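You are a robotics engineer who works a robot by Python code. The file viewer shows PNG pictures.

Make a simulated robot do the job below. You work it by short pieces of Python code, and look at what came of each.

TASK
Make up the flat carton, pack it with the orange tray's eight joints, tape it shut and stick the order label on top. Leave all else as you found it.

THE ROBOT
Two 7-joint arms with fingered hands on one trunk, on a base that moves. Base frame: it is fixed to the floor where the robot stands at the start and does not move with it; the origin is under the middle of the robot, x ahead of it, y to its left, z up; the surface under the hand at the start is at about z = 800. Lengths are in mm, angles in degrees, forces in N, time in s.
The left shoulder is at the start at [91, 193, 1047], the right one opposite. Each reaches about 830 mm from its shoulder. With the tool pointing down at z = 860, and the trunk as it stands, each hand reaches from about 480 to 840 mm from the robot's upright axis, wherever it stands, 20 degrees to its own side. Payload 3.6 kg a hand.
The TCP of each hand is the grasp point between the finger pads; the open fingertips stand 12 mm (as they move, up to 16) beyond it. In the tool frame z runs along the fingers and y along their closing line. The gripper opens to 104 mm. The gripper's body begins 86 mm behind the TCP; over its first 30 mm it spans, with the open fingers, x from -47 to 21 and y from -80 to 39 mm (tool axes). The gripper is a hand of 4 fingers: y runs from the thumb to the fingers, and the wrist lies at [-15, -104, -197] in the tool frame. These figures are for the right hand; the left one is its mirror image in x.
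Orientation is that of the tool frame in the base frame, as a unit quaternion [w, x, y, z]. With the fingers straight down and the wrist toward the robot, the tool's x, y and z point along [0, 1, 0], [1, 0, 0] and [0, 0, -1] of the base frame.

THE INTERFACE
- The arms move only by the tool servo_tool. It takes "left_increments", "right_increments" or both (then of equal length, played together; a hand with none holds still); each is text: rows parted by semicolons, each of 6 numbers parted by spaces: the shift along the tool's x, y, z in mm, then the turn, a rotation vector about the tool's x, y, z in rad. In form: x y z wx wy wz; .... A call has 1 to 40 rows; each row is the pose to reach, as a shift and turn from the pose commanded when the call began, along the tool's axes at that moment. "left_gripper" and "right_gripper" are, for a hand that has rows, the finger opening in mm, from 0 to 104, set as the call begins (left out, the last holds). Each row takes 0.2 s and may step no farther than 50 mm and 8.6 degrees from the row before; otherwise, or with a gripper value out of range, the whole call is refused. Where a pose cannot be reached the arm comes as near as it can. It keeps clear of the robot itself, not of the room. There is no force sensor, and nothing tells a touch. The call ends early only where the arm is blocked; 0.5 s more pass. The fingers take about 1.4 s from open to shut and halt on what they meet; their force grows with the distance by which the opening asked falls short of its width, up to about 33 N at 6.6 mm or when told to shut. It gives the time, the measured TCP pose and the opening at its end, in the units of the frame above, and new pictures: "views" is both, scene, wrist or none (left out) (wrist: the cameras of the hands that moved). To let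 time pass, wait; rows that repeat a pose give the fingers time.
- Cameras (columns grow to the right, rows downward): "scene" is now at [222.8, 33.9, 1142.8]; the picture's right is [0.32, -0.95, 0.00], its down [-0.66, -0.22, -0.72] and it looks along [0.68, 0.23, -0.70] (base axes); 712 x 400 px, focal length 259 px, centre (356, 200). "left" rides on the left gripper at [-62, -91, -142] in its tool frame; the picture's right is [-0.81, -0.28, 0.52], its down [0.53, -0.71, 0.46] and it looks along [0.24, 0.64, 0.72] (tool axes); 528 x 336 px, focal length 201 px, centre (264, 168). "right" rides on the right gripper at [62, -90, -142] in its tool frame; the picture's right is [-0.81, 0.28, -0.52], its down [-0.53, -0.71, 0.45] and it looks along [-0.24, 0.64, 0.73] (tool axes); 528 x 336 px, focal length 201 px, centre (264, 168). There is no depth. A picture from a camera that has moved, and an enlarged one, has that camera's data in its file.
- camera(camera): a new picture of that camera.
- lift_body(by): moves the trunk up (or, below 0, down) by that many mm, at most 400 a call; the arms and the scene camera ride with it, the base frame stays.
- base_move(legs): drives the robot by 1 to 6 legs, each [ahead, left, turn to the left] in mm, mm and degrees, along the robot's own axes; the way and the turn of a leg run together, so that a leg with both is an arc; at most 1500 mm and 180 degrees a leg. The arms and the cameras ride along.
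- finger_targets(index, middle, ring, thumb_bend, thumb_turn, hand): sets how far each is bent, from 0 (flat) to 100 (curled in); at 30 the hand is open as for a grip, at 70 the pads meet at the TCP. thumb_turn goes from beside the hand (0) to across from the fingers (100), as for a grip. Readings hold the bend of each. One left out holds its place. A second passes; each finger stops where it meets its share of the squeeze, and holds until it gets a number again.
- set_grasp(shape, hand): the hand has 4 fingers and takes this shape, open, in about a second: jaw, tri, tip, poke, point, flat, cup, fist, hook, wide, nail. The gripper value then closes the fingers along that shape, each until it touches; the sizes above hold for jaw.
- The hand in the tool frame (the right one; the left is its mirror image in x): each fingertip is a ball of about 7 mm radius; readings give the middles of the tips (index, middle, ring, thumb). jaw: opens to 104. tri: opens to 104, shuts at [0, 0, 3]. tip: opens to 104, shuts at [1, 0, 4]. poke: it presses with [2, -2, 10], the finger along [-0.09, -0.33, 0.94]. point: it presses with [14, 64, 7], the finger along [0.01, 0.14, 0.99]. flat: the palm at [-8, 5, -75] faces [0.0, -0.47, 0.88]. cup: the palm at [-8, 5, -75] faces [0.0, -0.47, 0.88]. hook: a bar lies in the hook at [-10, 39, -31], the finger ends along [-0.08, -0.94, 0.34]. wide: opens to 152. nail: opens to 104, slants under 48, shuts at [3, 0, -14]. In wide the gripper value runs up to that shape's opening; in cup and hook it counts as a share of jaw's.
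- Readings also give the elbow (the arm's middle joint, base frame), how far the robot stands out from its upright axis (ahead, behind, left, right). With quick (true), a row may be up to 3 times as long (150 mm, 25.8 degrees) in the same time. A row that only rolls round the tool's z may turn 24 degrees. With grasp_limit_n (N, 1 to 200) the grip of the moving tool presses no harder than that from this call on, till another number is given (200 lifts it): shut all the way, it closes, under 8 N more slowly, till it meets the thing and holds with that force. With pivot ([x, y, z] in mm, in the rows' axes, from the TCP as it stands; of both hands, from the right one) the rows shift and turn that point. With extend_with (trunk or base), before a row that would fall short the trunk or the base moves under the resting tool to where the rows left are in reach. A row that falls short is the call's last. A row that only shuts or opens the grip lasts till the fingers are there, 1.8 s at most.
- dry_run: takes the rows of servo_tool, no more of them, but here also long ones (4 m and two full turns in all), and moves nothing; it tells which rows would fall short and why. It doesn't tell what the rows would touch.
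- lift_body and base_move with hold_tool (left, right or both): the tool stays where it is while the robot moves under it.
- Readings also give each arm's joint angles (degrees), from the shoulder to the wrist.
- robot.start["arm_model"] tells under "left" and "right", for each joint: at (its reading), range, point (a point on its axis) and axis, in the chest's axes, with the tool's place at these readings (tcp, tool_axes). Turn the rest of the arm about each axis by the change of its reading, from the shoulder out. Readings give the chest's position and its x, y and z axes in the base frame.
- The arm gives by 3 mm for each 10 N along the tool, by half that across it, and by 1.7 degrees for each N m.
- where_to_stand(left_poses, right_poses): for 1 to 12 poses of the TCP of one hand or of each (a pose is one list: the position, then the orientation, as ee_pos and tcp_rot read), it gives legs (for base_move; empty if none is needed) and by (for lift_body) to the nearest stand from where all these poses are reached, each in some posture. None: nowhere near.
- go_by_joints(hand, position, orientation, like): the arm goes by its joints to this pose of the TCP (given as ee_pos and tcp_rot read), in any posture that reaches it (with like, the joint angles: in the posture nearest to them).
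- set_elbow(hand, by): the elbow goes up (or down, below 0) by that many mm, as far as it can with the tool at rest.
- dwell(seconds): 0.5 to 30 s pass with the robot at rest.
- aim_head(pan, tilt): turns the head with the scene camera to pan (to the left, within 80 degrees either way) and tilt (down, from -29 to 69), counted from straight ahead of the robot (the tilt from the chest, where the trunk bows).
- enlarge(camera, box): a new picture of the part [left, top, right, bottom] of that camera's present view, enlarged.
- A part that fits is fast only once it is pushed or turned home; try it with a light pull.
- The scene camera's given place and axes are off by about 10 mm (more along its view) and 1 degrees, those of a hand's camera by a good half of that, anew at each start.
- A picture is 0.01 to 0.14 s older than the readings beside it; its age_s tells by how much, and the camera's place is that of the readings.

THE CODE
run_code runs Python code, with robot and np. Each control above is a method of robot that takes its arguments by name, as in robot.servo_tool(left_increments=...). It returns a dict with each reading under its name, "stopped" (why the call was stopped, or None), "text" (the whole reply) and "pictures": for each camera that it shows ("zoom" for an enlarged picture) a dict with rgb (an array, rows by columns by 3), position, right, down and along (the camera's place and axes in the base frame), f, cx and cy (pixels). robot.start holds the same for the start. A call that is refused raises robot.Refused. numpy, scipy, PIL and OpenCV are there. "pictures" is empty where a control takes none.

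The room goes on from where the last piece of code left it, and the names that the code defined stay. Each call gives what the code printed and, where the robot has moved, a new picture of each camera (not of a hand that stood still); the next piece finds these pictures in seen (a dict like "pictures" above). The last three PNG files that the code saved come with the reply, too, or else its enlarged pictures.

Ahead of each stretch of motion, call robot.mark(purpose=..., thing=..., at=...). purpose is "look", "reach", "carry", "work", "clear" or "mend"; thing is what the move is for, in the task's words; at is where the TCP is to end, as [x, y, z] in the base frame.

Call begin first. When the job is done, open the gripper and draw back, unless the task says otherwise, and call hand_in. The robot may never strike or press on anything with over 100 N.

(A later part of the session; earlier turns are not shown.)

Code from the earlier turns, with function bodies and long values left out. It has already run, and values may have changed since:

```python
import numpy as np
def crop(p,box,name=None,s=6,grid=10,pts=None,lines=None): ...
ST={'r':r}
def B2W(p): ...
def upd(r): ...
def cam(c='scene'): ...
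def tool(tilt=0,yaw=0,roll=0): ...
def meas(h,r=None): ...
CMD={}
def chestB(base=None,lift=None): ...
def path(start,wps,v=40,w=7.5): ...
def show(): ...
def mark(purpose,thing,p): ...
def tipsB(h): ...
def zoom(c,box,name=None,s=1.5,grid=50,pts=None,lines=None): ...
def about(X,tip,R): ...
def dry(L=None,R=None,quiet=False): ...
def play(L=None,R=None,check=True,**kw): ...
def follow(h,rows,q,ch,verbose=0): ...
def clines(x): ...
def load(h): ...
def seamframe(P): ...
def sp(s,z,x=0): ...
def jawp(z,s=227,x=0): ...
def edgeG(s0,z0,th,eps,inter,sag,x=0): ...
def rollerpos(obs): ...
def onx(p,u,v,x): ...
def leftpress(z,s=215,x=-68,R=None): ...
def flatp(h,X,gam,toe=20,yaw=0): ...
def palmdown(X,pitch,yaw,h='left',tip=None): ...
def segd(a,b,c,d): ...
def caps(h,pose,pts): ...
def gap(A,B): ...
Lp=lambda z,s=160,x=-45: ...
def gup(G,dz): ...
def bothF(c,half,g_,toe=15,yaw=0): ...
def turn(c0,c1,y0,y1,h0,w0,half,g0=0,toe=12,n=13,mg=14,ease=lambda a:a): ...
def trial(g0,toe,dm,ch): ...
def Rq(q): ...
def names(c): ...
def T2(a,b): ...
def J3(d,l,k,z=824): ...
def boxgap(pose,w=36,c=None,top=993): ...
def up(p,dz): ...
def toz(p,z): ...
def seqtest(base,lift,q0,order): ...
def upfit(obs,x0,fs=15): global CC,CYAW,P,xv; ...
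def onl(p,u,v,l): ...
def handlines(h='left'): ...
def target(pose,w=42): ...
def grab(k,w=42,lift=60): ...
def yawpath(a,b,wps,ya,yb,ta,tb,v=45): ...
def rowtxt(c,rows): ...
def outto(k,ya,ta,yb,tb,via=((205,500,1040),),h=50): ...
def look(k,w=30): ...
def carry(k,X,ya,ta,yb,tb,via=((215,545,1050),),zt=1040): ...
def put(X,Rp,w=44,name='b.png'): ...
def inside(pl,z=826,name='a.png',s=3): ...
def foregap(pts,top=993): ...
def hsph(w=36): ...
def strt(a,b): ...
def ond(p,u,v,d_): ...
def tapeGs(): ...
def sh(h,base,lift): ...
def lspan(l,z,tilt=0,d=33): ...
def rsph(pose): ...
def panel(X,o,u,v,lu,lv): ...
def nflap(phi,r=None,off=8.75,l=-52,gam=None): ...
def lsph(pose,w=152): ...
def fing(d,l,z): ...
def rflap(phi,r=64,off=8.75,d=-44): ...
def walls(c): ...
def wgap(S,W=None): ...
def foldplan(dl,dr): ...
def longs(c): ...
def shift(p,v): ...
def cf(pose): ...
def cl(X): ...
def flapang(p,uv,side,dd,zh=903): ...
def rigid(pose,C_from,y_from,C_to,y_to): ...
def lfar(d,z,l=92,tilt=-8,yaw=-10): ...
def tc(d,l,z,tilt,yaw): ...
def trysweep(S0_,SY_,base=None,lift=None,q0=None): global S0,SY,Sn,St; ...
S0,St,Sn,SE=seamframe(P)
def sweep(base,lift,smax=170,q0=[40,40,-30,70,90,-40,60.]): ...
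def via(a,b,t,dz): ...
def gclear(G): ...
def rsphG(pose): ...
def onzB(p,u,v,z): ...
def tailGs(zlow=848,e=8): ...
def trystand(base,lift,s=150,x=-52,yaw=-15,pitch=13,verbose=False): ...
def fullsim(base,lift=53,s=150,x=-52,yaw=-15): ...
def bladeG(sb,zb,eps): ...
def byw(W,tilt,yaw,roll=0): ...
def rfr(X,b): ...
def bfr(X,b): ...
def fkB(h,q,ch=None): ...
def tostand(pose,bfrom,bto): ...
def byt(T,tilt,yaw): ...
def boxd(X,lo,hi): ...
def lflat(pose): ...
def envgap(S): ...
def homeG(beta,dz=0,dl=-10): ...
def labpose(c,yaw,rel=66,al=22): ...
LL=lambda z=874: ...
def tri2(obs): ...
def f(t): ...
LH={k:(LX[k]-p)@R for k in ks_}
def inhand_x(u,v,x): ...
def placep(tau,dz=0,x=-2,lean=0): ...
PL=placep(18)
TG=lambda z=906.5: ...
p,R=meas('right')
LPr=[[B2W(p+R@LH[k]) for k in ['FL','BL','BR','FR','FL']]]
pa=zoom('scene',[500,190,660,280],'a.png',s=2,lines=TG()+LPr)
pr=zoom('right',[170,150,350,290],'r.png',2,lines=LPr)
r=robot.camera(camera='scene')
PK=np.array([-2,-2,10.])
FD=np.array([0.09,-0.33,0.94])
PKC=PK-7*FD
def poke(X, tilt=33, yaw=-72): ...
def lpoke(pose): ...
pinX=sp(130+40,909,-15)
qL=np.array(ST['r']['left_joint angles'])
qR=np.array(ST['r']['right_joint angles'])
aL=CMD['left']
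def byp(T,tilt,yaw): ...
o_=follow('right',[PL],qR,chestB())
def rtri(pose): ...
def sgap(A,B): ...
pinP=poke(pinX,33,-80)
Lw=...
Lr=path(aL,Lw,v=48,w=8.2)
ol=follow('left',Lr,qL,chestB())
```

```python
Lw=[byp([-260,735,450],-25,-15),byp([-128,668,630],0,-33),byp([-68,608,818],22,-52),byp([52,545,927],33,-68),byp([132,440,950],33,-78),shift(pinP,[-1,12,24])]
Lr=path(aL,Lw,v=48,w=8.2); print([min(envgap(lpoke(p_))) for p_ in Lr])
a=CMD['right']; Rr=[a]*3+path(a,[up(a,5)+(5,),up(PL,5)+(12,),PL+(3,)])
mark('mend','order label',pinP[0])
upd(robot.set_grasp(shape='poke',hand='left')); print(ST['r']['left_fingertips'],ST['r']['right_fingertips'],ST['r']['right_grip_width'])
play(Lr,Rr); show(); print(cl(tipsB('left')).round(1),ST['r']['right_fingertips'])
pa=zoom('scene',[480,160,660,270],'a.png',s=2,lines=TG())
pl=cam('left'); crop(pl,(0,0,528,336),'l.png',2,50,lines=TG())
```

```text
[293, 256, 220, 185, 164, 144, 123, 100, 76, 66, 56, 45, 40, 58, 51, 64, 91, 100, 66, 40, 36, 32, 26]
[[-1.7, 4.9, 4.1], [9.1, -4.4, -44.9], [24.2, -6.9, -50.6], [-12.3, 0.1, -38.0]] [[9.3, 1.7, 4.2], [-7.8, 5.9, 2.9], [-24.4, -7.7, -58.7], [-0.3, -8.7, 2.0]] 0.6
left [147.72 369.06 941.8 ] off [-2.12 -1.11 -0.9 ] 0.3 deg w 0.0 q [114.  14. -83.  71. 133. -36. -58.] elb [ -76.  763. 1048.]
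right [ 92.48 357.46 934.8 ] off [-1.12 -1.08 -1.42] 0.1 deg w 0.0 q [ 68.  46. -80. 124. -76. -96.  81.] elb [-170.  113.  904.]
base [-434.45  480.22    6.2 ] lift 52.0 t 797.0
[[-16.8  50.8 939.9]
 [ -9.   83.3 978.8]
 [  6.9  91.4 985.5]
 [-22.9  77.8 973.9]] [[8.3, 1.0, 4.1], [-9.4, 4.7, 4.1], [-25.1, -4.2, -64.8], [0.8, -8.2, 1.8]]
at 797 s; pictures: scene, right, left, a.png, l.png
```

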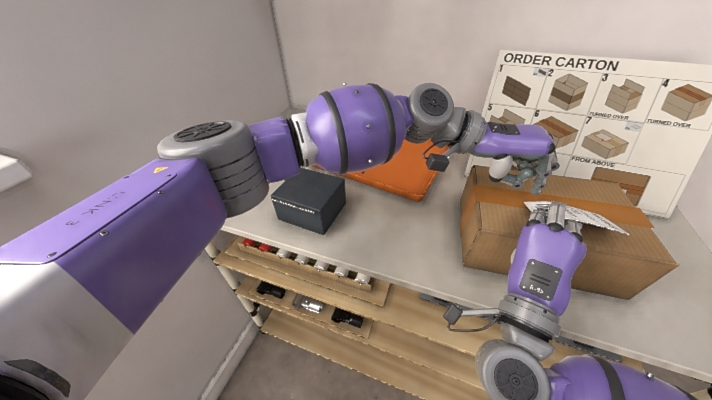

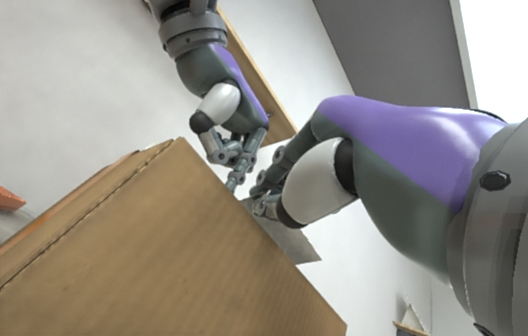

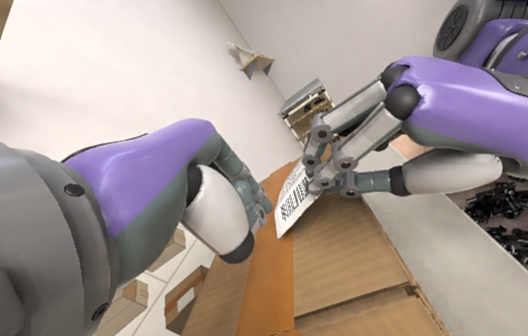

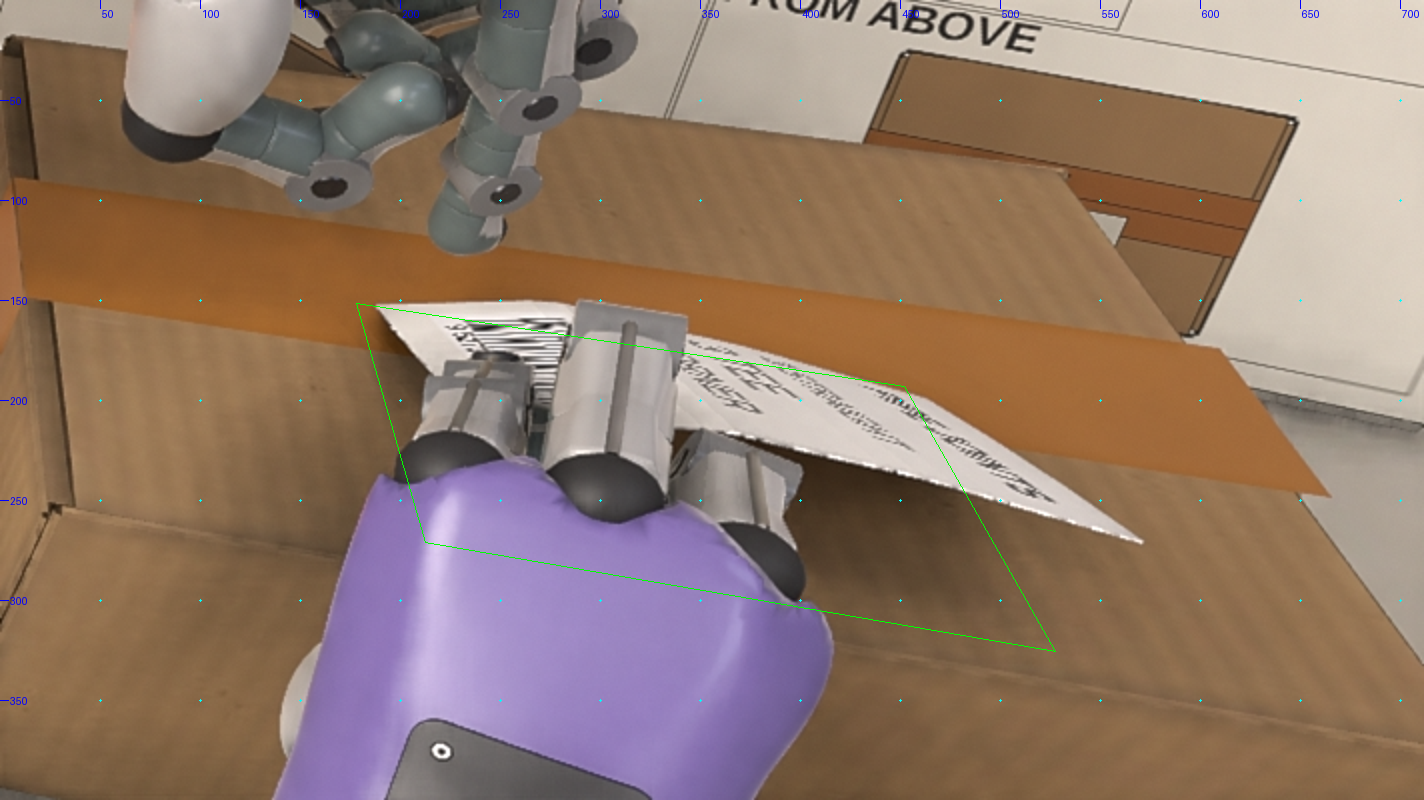

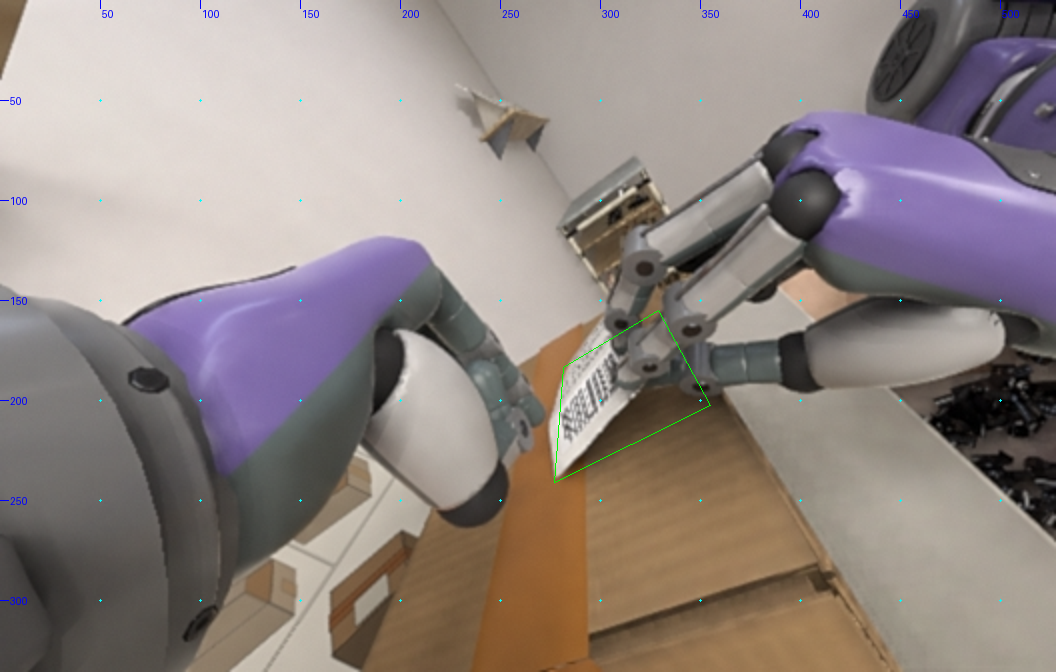

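```python
PKC=np.array([-1.7,4.9,4.1])
def poke(X,tilt=33,yaw=-80): return about(np.array(X,float),PKC,tool(tilt,yaw))   # X = ball centre
pinP=poke(sp(130+38,915.0,-14))
mark('work','order label',pinP[0])
upd(robot.finger_targets(index=56,middle=56,hand='right'))
play(L=path(CMD['left'],[up(pinP,8)+(12,),pinP+(4,)])); show()
print(cl(tipsB('left'))[0].round(1),cl(pinP[0]+pinP[1]@PKC).round(1),load('left'))
pa=zoom('scene',[480,160,660,270],'a.png',s=2,lines=TG())
pl=zoom('left',[200,120,400,270],'l.png',2,lines=TG())
```

```text
left [150.46 359.09 915.8 ] off [ 0.1  -1.16  0.03] 0.3 deg w 0.0 q [110.  12. -82.  69. 131. -36. -60.] elb [ -79.  754. 1031.]
right [ 92.52 357.37 934.7 ] off [-1.08 -1.18 -1.52] 0.1 deg w 14.7 q [ 68.  46. -80. 124. -76. -96.  81.] elb [-170.  113.  904.]
base [-434.45  480.22    6.19] lift 52.0 t 799.6
[-14.9  40.7 913.9] [-14.  38. 915.] [-0.09 -0.18  0.04]
at 800 s; pictures: scene, right, left, a.png, l.png
```

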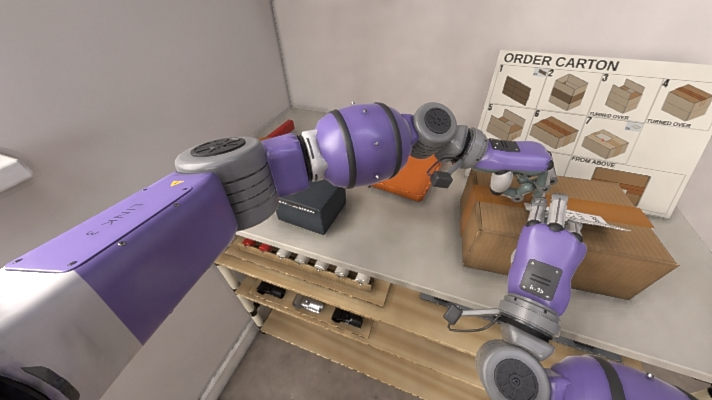

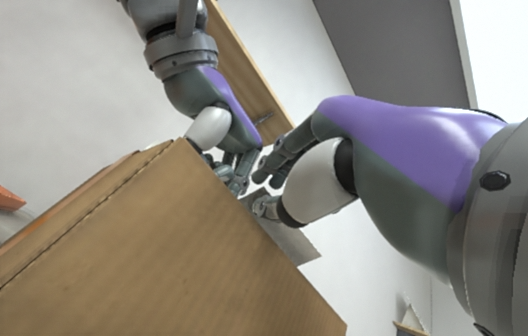

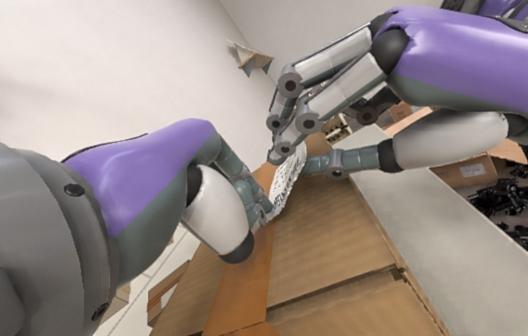

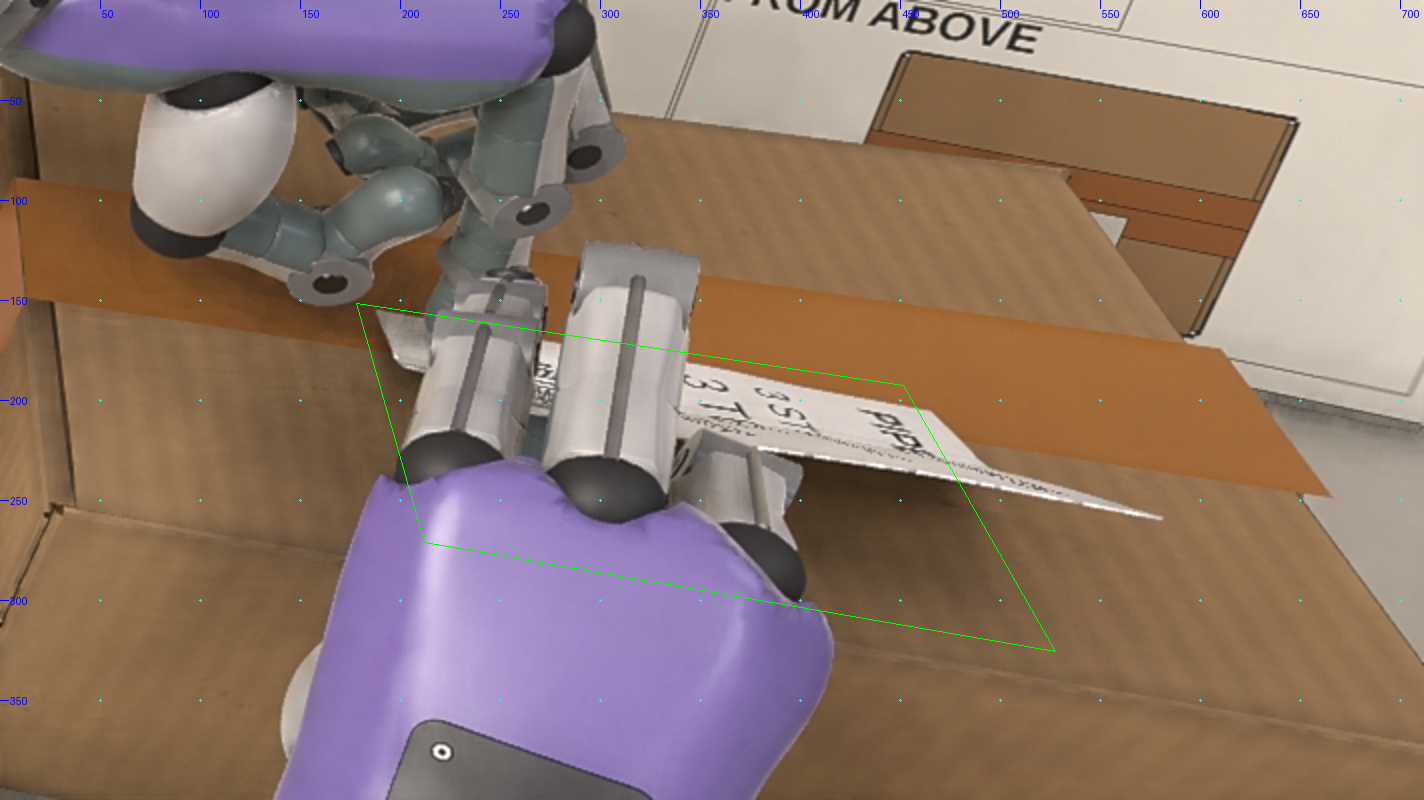

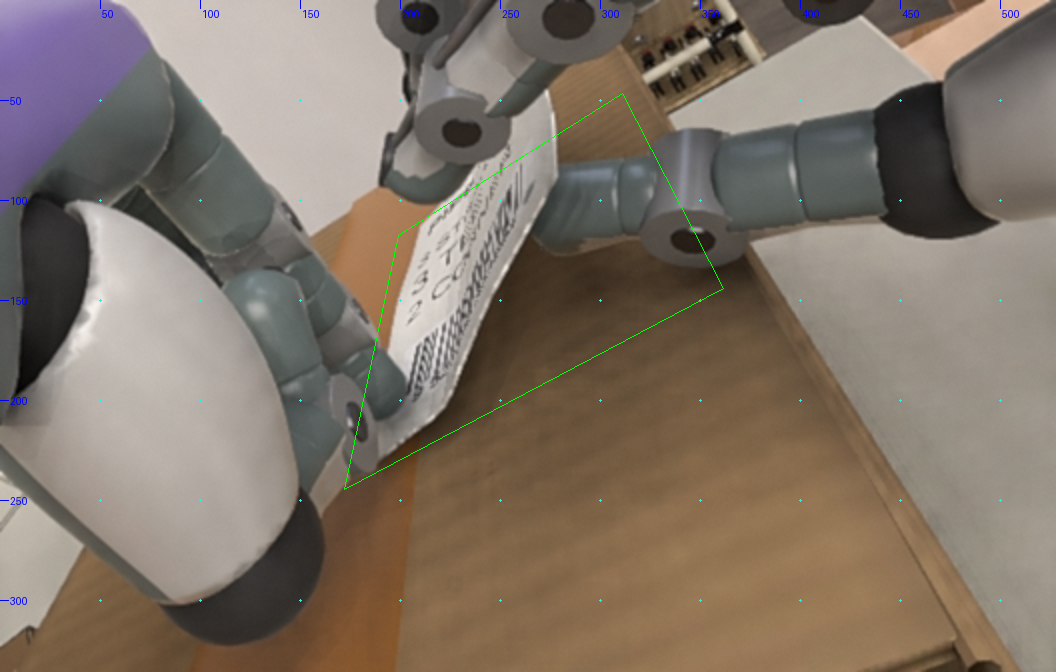

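```python
def sx(X): 
    v=np.array(X)-S0; return np.array([v@St,v@Sn,X[2]]).round(1)
for nm,u,v in [('FL',188,155),('FR',466,205.5),('bendR',487.5,231.5),('bendL',198,181),('tapeFarR',609,174),('tapeNearR',665,247),('near edge L',30,253),('near edge R',500,326),('near edge R2',700,372),('tape near',100,161),('tape far',400,147)]:
    print(nm,sx(onzB(pa,u,v,906.5)))
pb=zoom('scene',[575,200,665,270],'b.png',s=2,lines=TG()+clines(xv)[:6])
```

```text
FL [183.4  -6.9 906.5]
FR [ 69.5 -13.  906.5]
bendR [ 66.8 -28.7 906.5]
bendL [182.3 -25.  906.5]
tapeFarR [ -1.9  25.8 906.5]
tapeNearR [ -2.2 -20.6 906.5]
near edge L [261.3 -90.7 906.5]
near edge R [ 83.1 -85.4 906.5]
near edge R2 [ 19.4 -91.4 906.5]
tape near [224.5 -21.5 906.5]
tape far [ 84.3  23.5 906.5]
at 800 s; pictures: b.png
```

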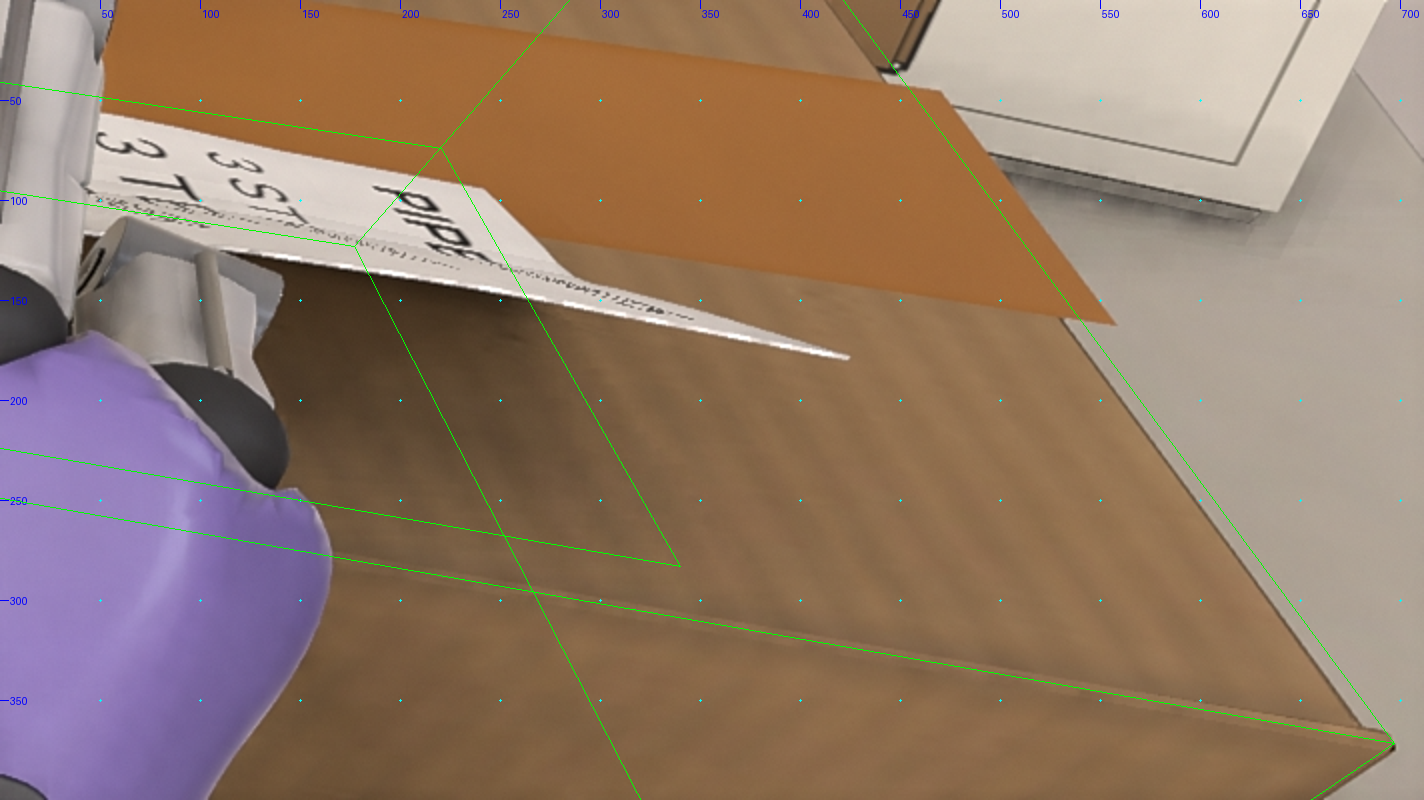

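```python
l0=CMD['left']; r0=CMD['right']
l1=shift(l0,Sn*3.5); r1=shift(r0,Sn*3.5-St*3.5)
mark('work','order label',l1[0])
play(path(l0,[l1],v=2),path(r0,[r1],v=2.6)); show()
print(cl(tipsB('left'))[0].round(1),cl(tipsB('right'))[3].round(1),load('left'))
pa=zoom('scene',[480,160,660,270],'a.png',s=2,lines=TG())
pl=zoom('left',[200,120,400,270],'l.png',2,lines=TG())
```

```text
left [153.64 360.88 915.7 ] off [-0.2   0.33 -0.07] 0.3 deg w 0.0 q [110.  12. -82.  68. 131. -37. -61.] elb [ -79.  753. 1030.]
right [ 97.26 354.82 935.9 ] off [-0.13 -0.53 -0.32] 0.1 deg w 14.7 q [ 68.  46. -79. 123. -76. -96.  82.] elb [-167.  114.  904.]
base [-434.45  480.22    6.19] lift 52.0 t 800.5
[-11.1  42.5 913.4] [-65.7  41.6 927.9] [-0.09 -0.18  0.04]
at 801 s; pictures: scene, right, left, a.png, l.png
```

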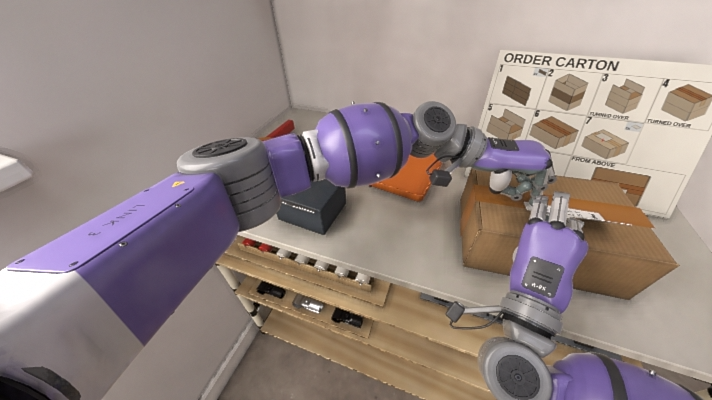

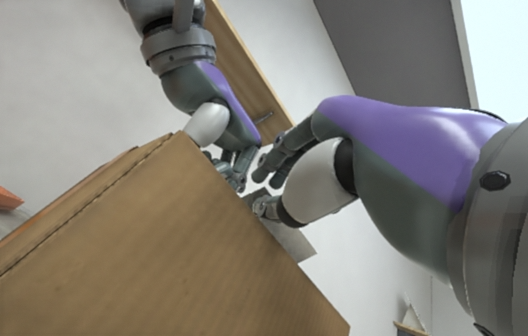

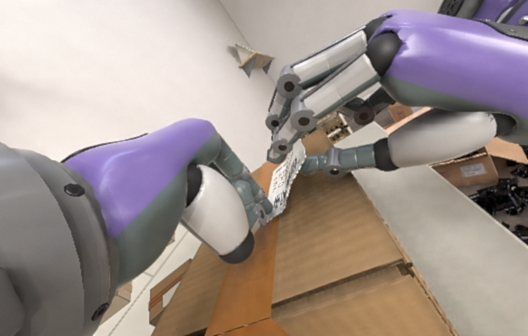

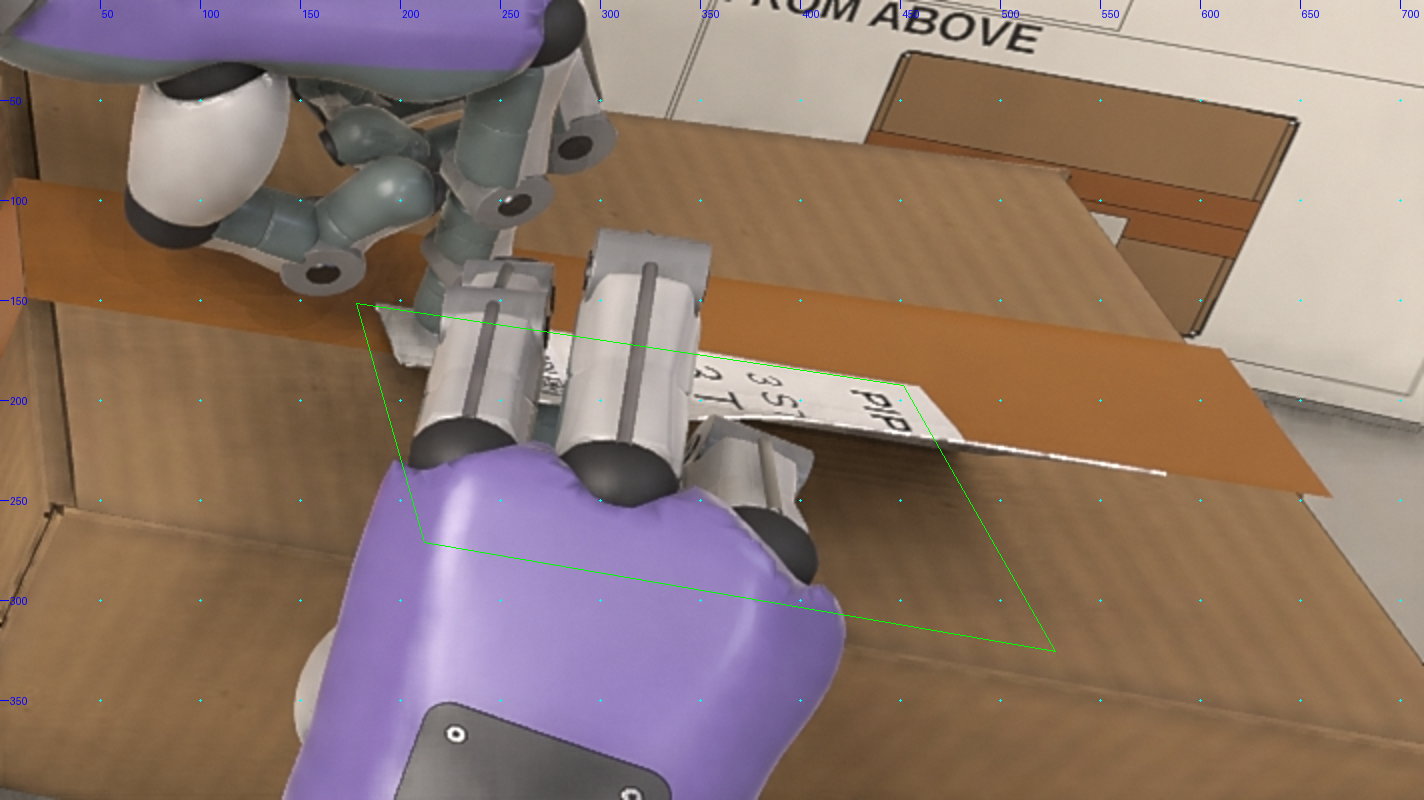

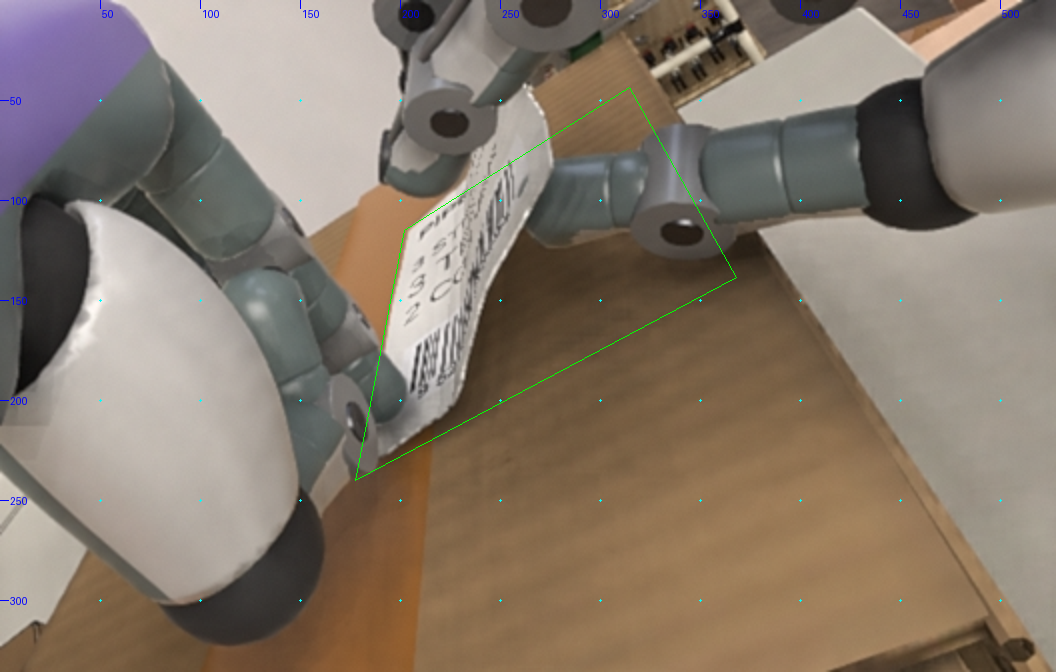

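```python
l0=CMD['left']; r0=CMD['right']
l1=up(l0,-3.5); r1=shift(r0,-Sn*45)
mark('work','order label',l1[0])
play([up(l0,-2),l1,l1],None); print(cl(tipsB('left'))[0].round(1),load('left'),meas('left')[0]-CMD['left'][0])
mark('clear','order label',r1[0])
play(None,path(r0,[r1],v=11)); show()
print(cl(tipsB('left'))[0].round(1),cl(tipsB('right'))[3].round(1),load('left'))
pa=zoom('scene',[480,160,660,270],'a.png',s=2,lines=TG())
pl=zoom('left',[200,120,400,270],'l.png',2,lines=TG())
```

```text
[-12.8  42.  910.8] [-0.09 -0.18  0.04] [-0.27 -2.14  1.63]
left [153.23 359.67 911.7 ] off [-0.62 -0.88 -0.57] 0.4 deg w 0.0 q [109.  12. -82.  68. 131. -37. -61.] elb [ -78.  751. 1028.]
right [ 51.92 351.46 934.7 ] off [-0.64 -0.05 -1.52] 0.4 deg w 14.9 q [  64.   48.  -82.  130.  -82. -100.   78.] elb [-189.  101.  900.]
base [-434.45  480.22    6.19] lift 52.0 t 802.9
[-11.5  39.6 909.4] [-110.5   41.6  926.7] [-0.1  -0.16  0.1 ]
at 803 s; pictures: scene, right, left, a.png, l.png
```

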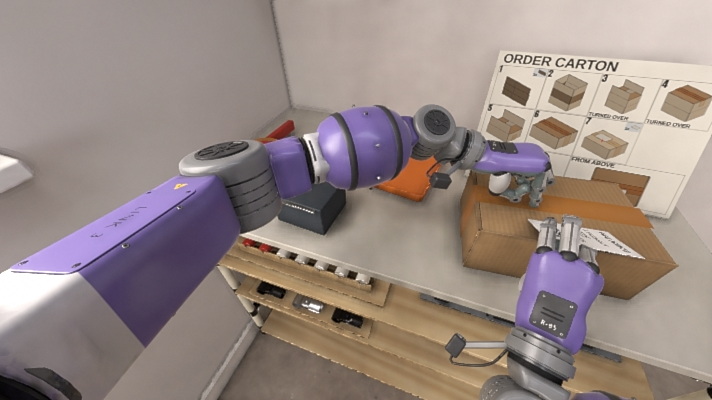

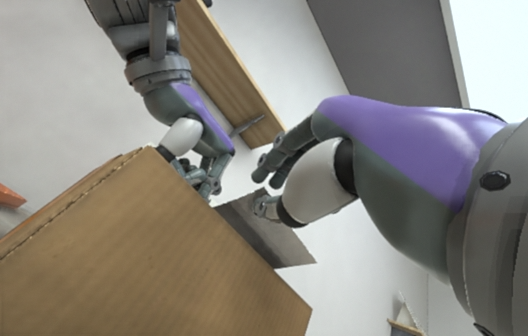

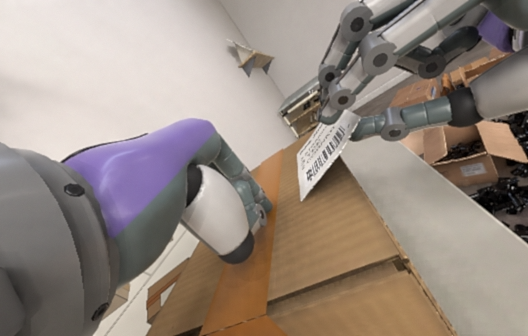

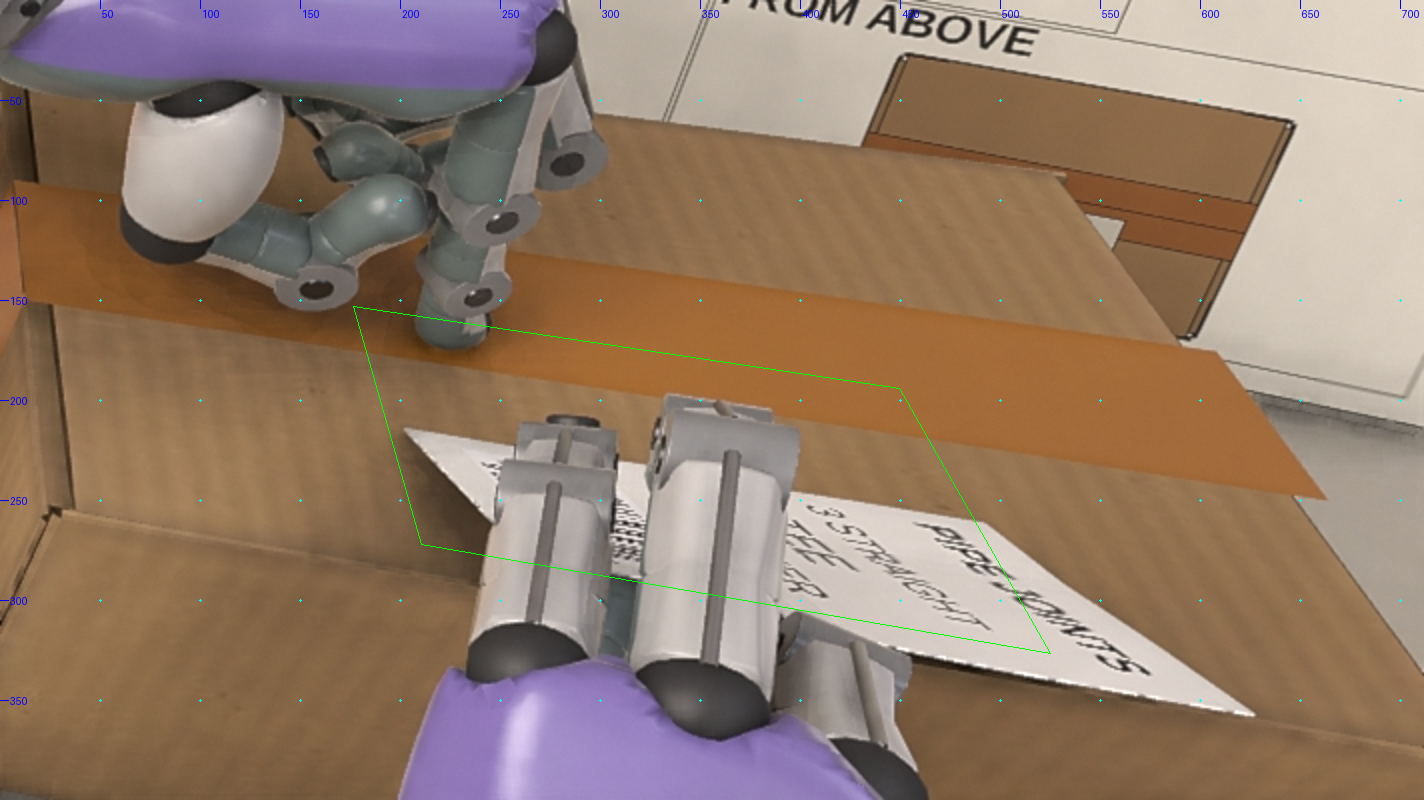

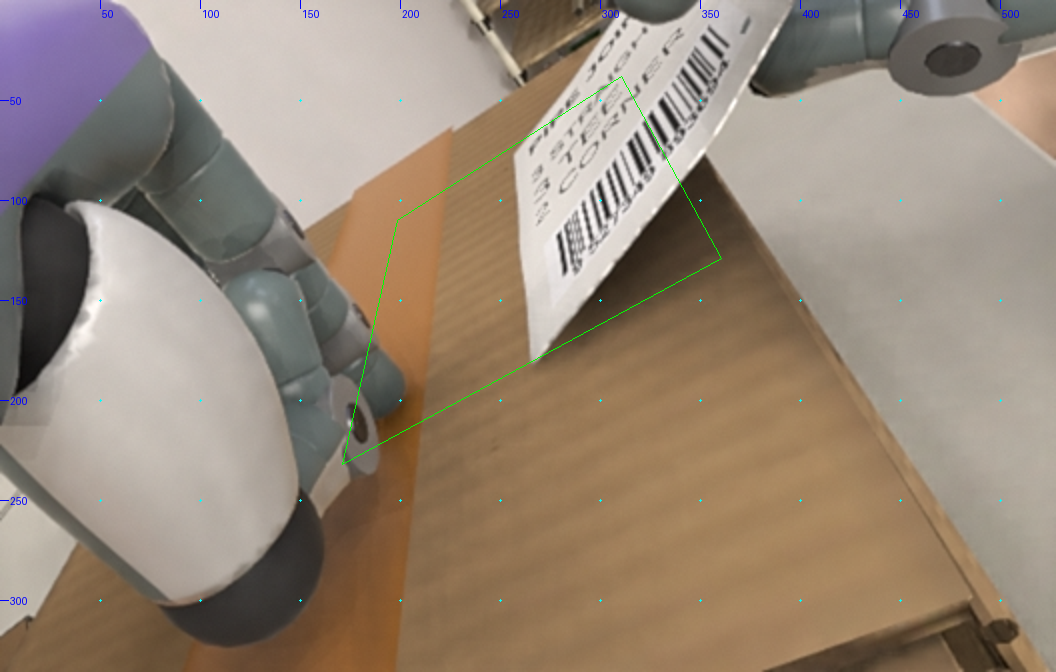

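```python
RP=r0; l2=poke(sp(130+36,935,-17)); a=CMD['right']
mark('mend','order label',RP[0])
Lr=path(CMD['left'],[l2],v=13); Rr=[a]+path(a,[up(a,7)+(7,),up(shift(RP,Sn*1),7)+(16,),shift(RP,Sn*1)+(4,)])
play(Lr,Rr)
pa=zoom('scene',[480,160,660,270],'b.png',s=2,lines=TG())
pl=zoom('left',[200,120,400,270],'l.png',2,lines=TG()); show()
```

```text
left [145.93 356.61 935.3 ] off [-1.61 -1.39 -0.47] 0.3 deg w 0.0 q [112.  13. -82.  71. 130. -36. -57.] elb [ -79.  760. 1041.]
right [ 97.69 355.4  936.9 ] off [-0.7  -0.04  0.68] 0.1 deg w 14.9 q [ 68.  46. -79. 123. -76. -96.  82.] elb [-170.  112.  908.]
base [-434.45  480.22    6.19] lift 52.0 t 804.8
at 805 s; pictures: scene, right, left, b.png, l.png
```

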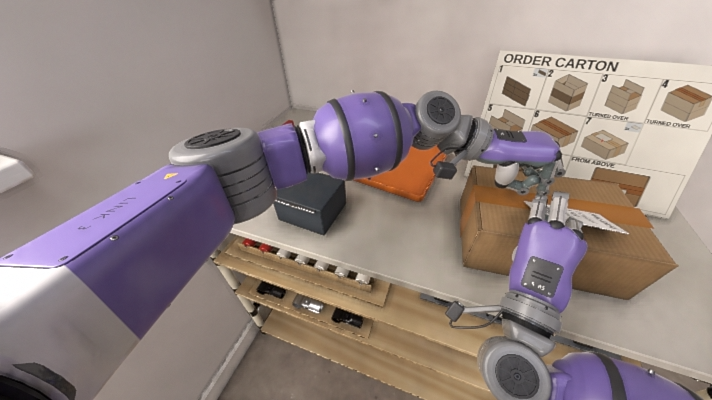

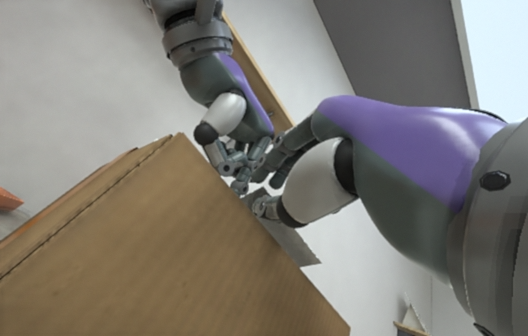

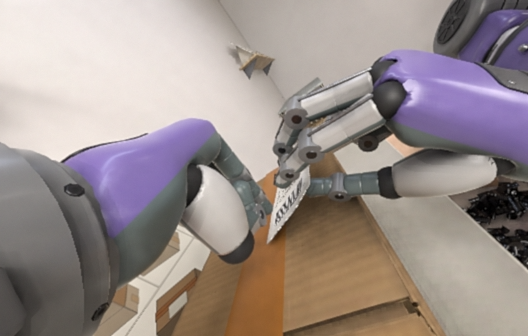

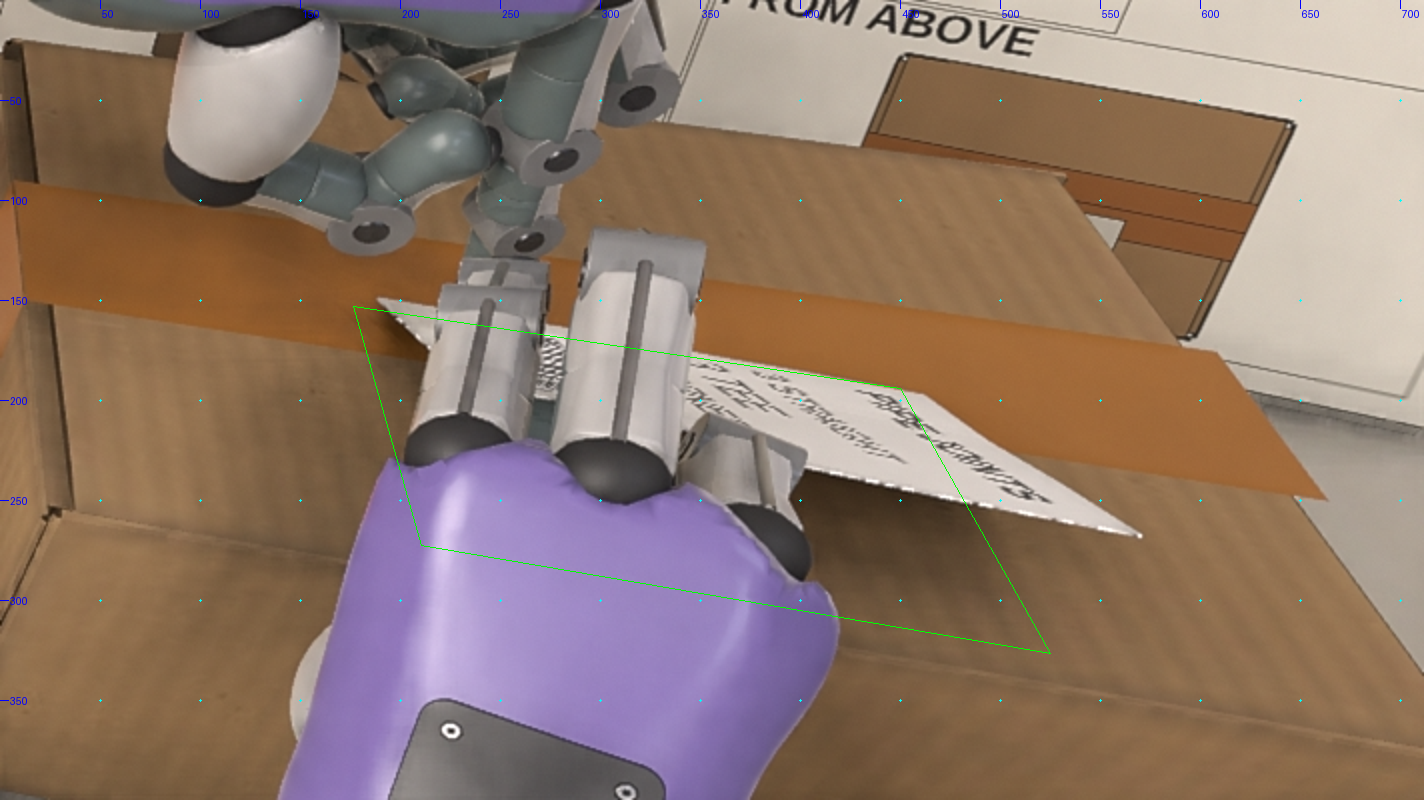

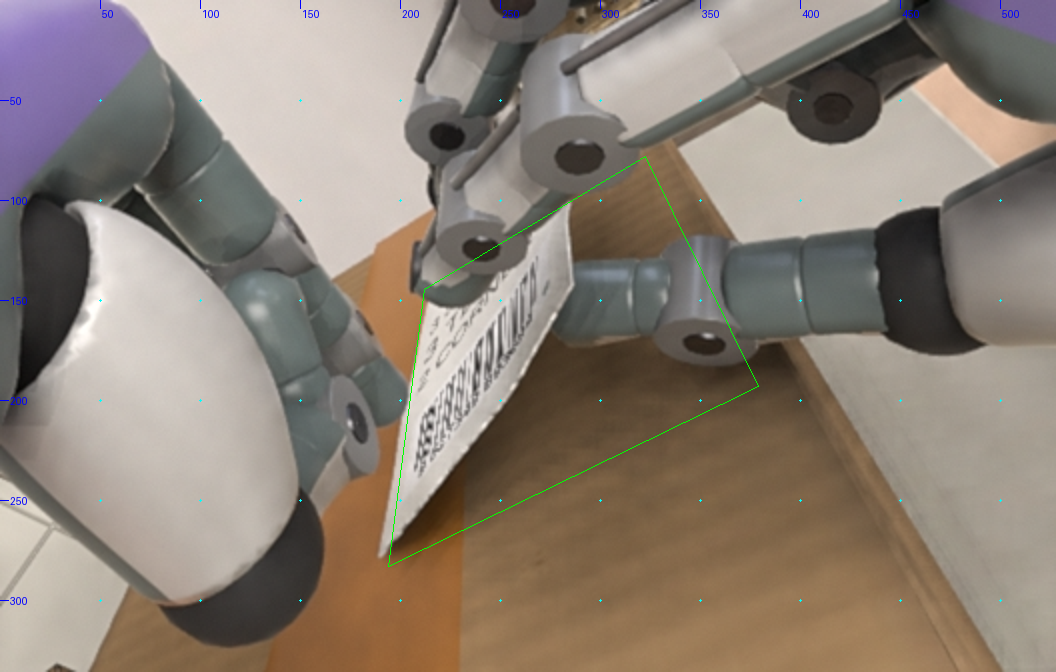

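```python
X0=sp(130+36,912,-16)
mark('work','order label',poke(X0)[0])
play(path(CMD['left'],[poke(X0)],v=8),None)
print(cl(tipsB('left'))[0].round(1),(meas('left')[0]-CMD['left'][0]).round(1))
pa=zoom('scene',[480,160,660,270],'b.png',s=2,lines=TG())
pl=zoom('left',[200,120,400,270],'l.png',2,lines=TG())
```

```text
[-17.1  39.8 910.9] [-0.1 -0.8  0.6]
at 806 s; pictures: scene, left, b.png, l.png
```

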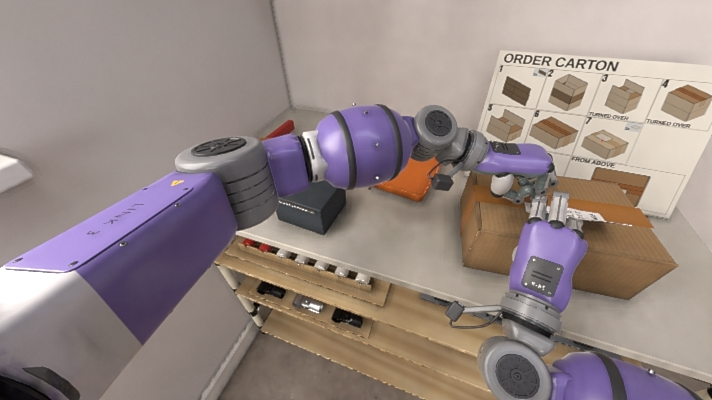

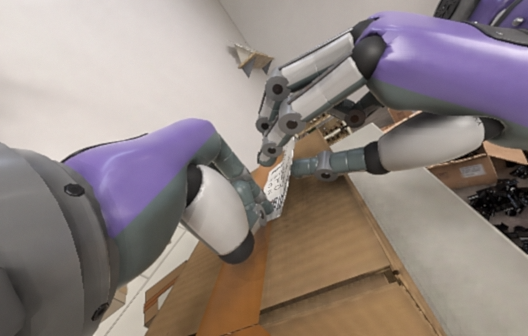

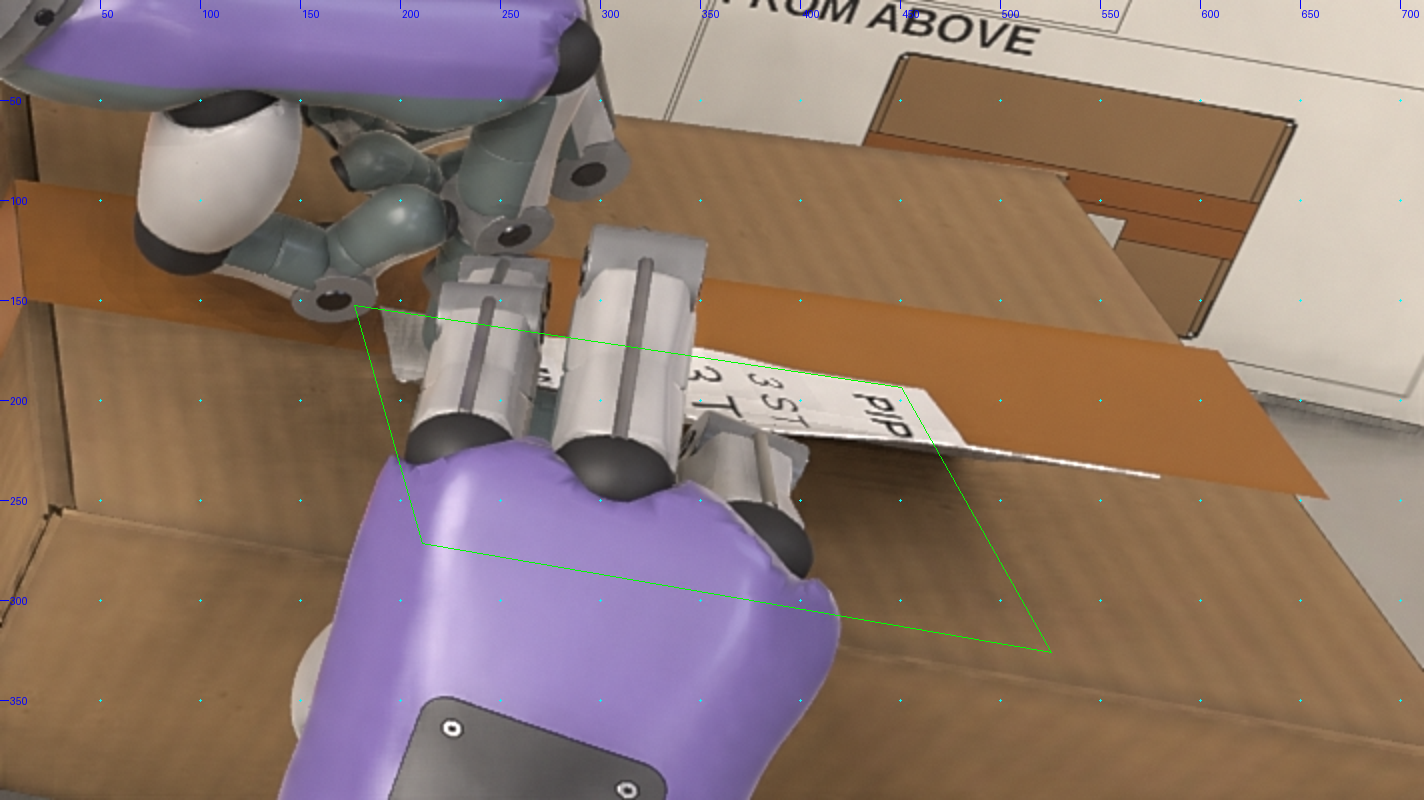

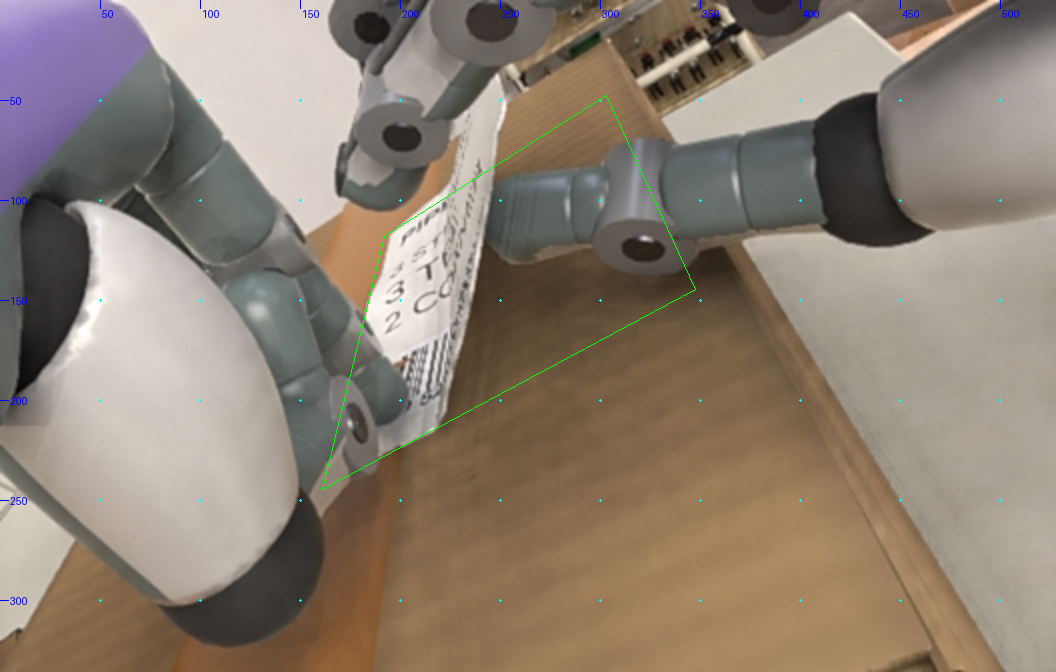

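```python
for i in range(5):
    play([up(CMD['left'],-2)],None,check=False)
    off=meas('left')[0]-CMD['left'][0]; print(cl(tipsB('left'))[0].round(1),off.round(1),ST['r']['left_fingertips'][0],ST['r']['left_bend'],load('left'))
    if off[2]>=3 and i>0: break
pa=zoom('scene',[480,160,660,270],'b.png',s=2,lines=TG())
pl=zoom('left',[200,120,400,270],'l.png',2,lines=TG())
```

```text
[-18.   39.3 911.3] [-0.8 -0.7  2.4] [-2.5, 0.9, 2.8] [71.0, 93.0, 95.0, 100.0, 100.0] [-0.16 -0.19  0.04]
[-18.   39.1 911.1] [-0.8 -0.9  4.2] [-2.5, 0.9, 2.8] [71.0, 93.0, 95.0, 100.0, 100.0] [-0.16 -0.19  0.04]
at 807 s; pictures: scene, b.png, l.png
```

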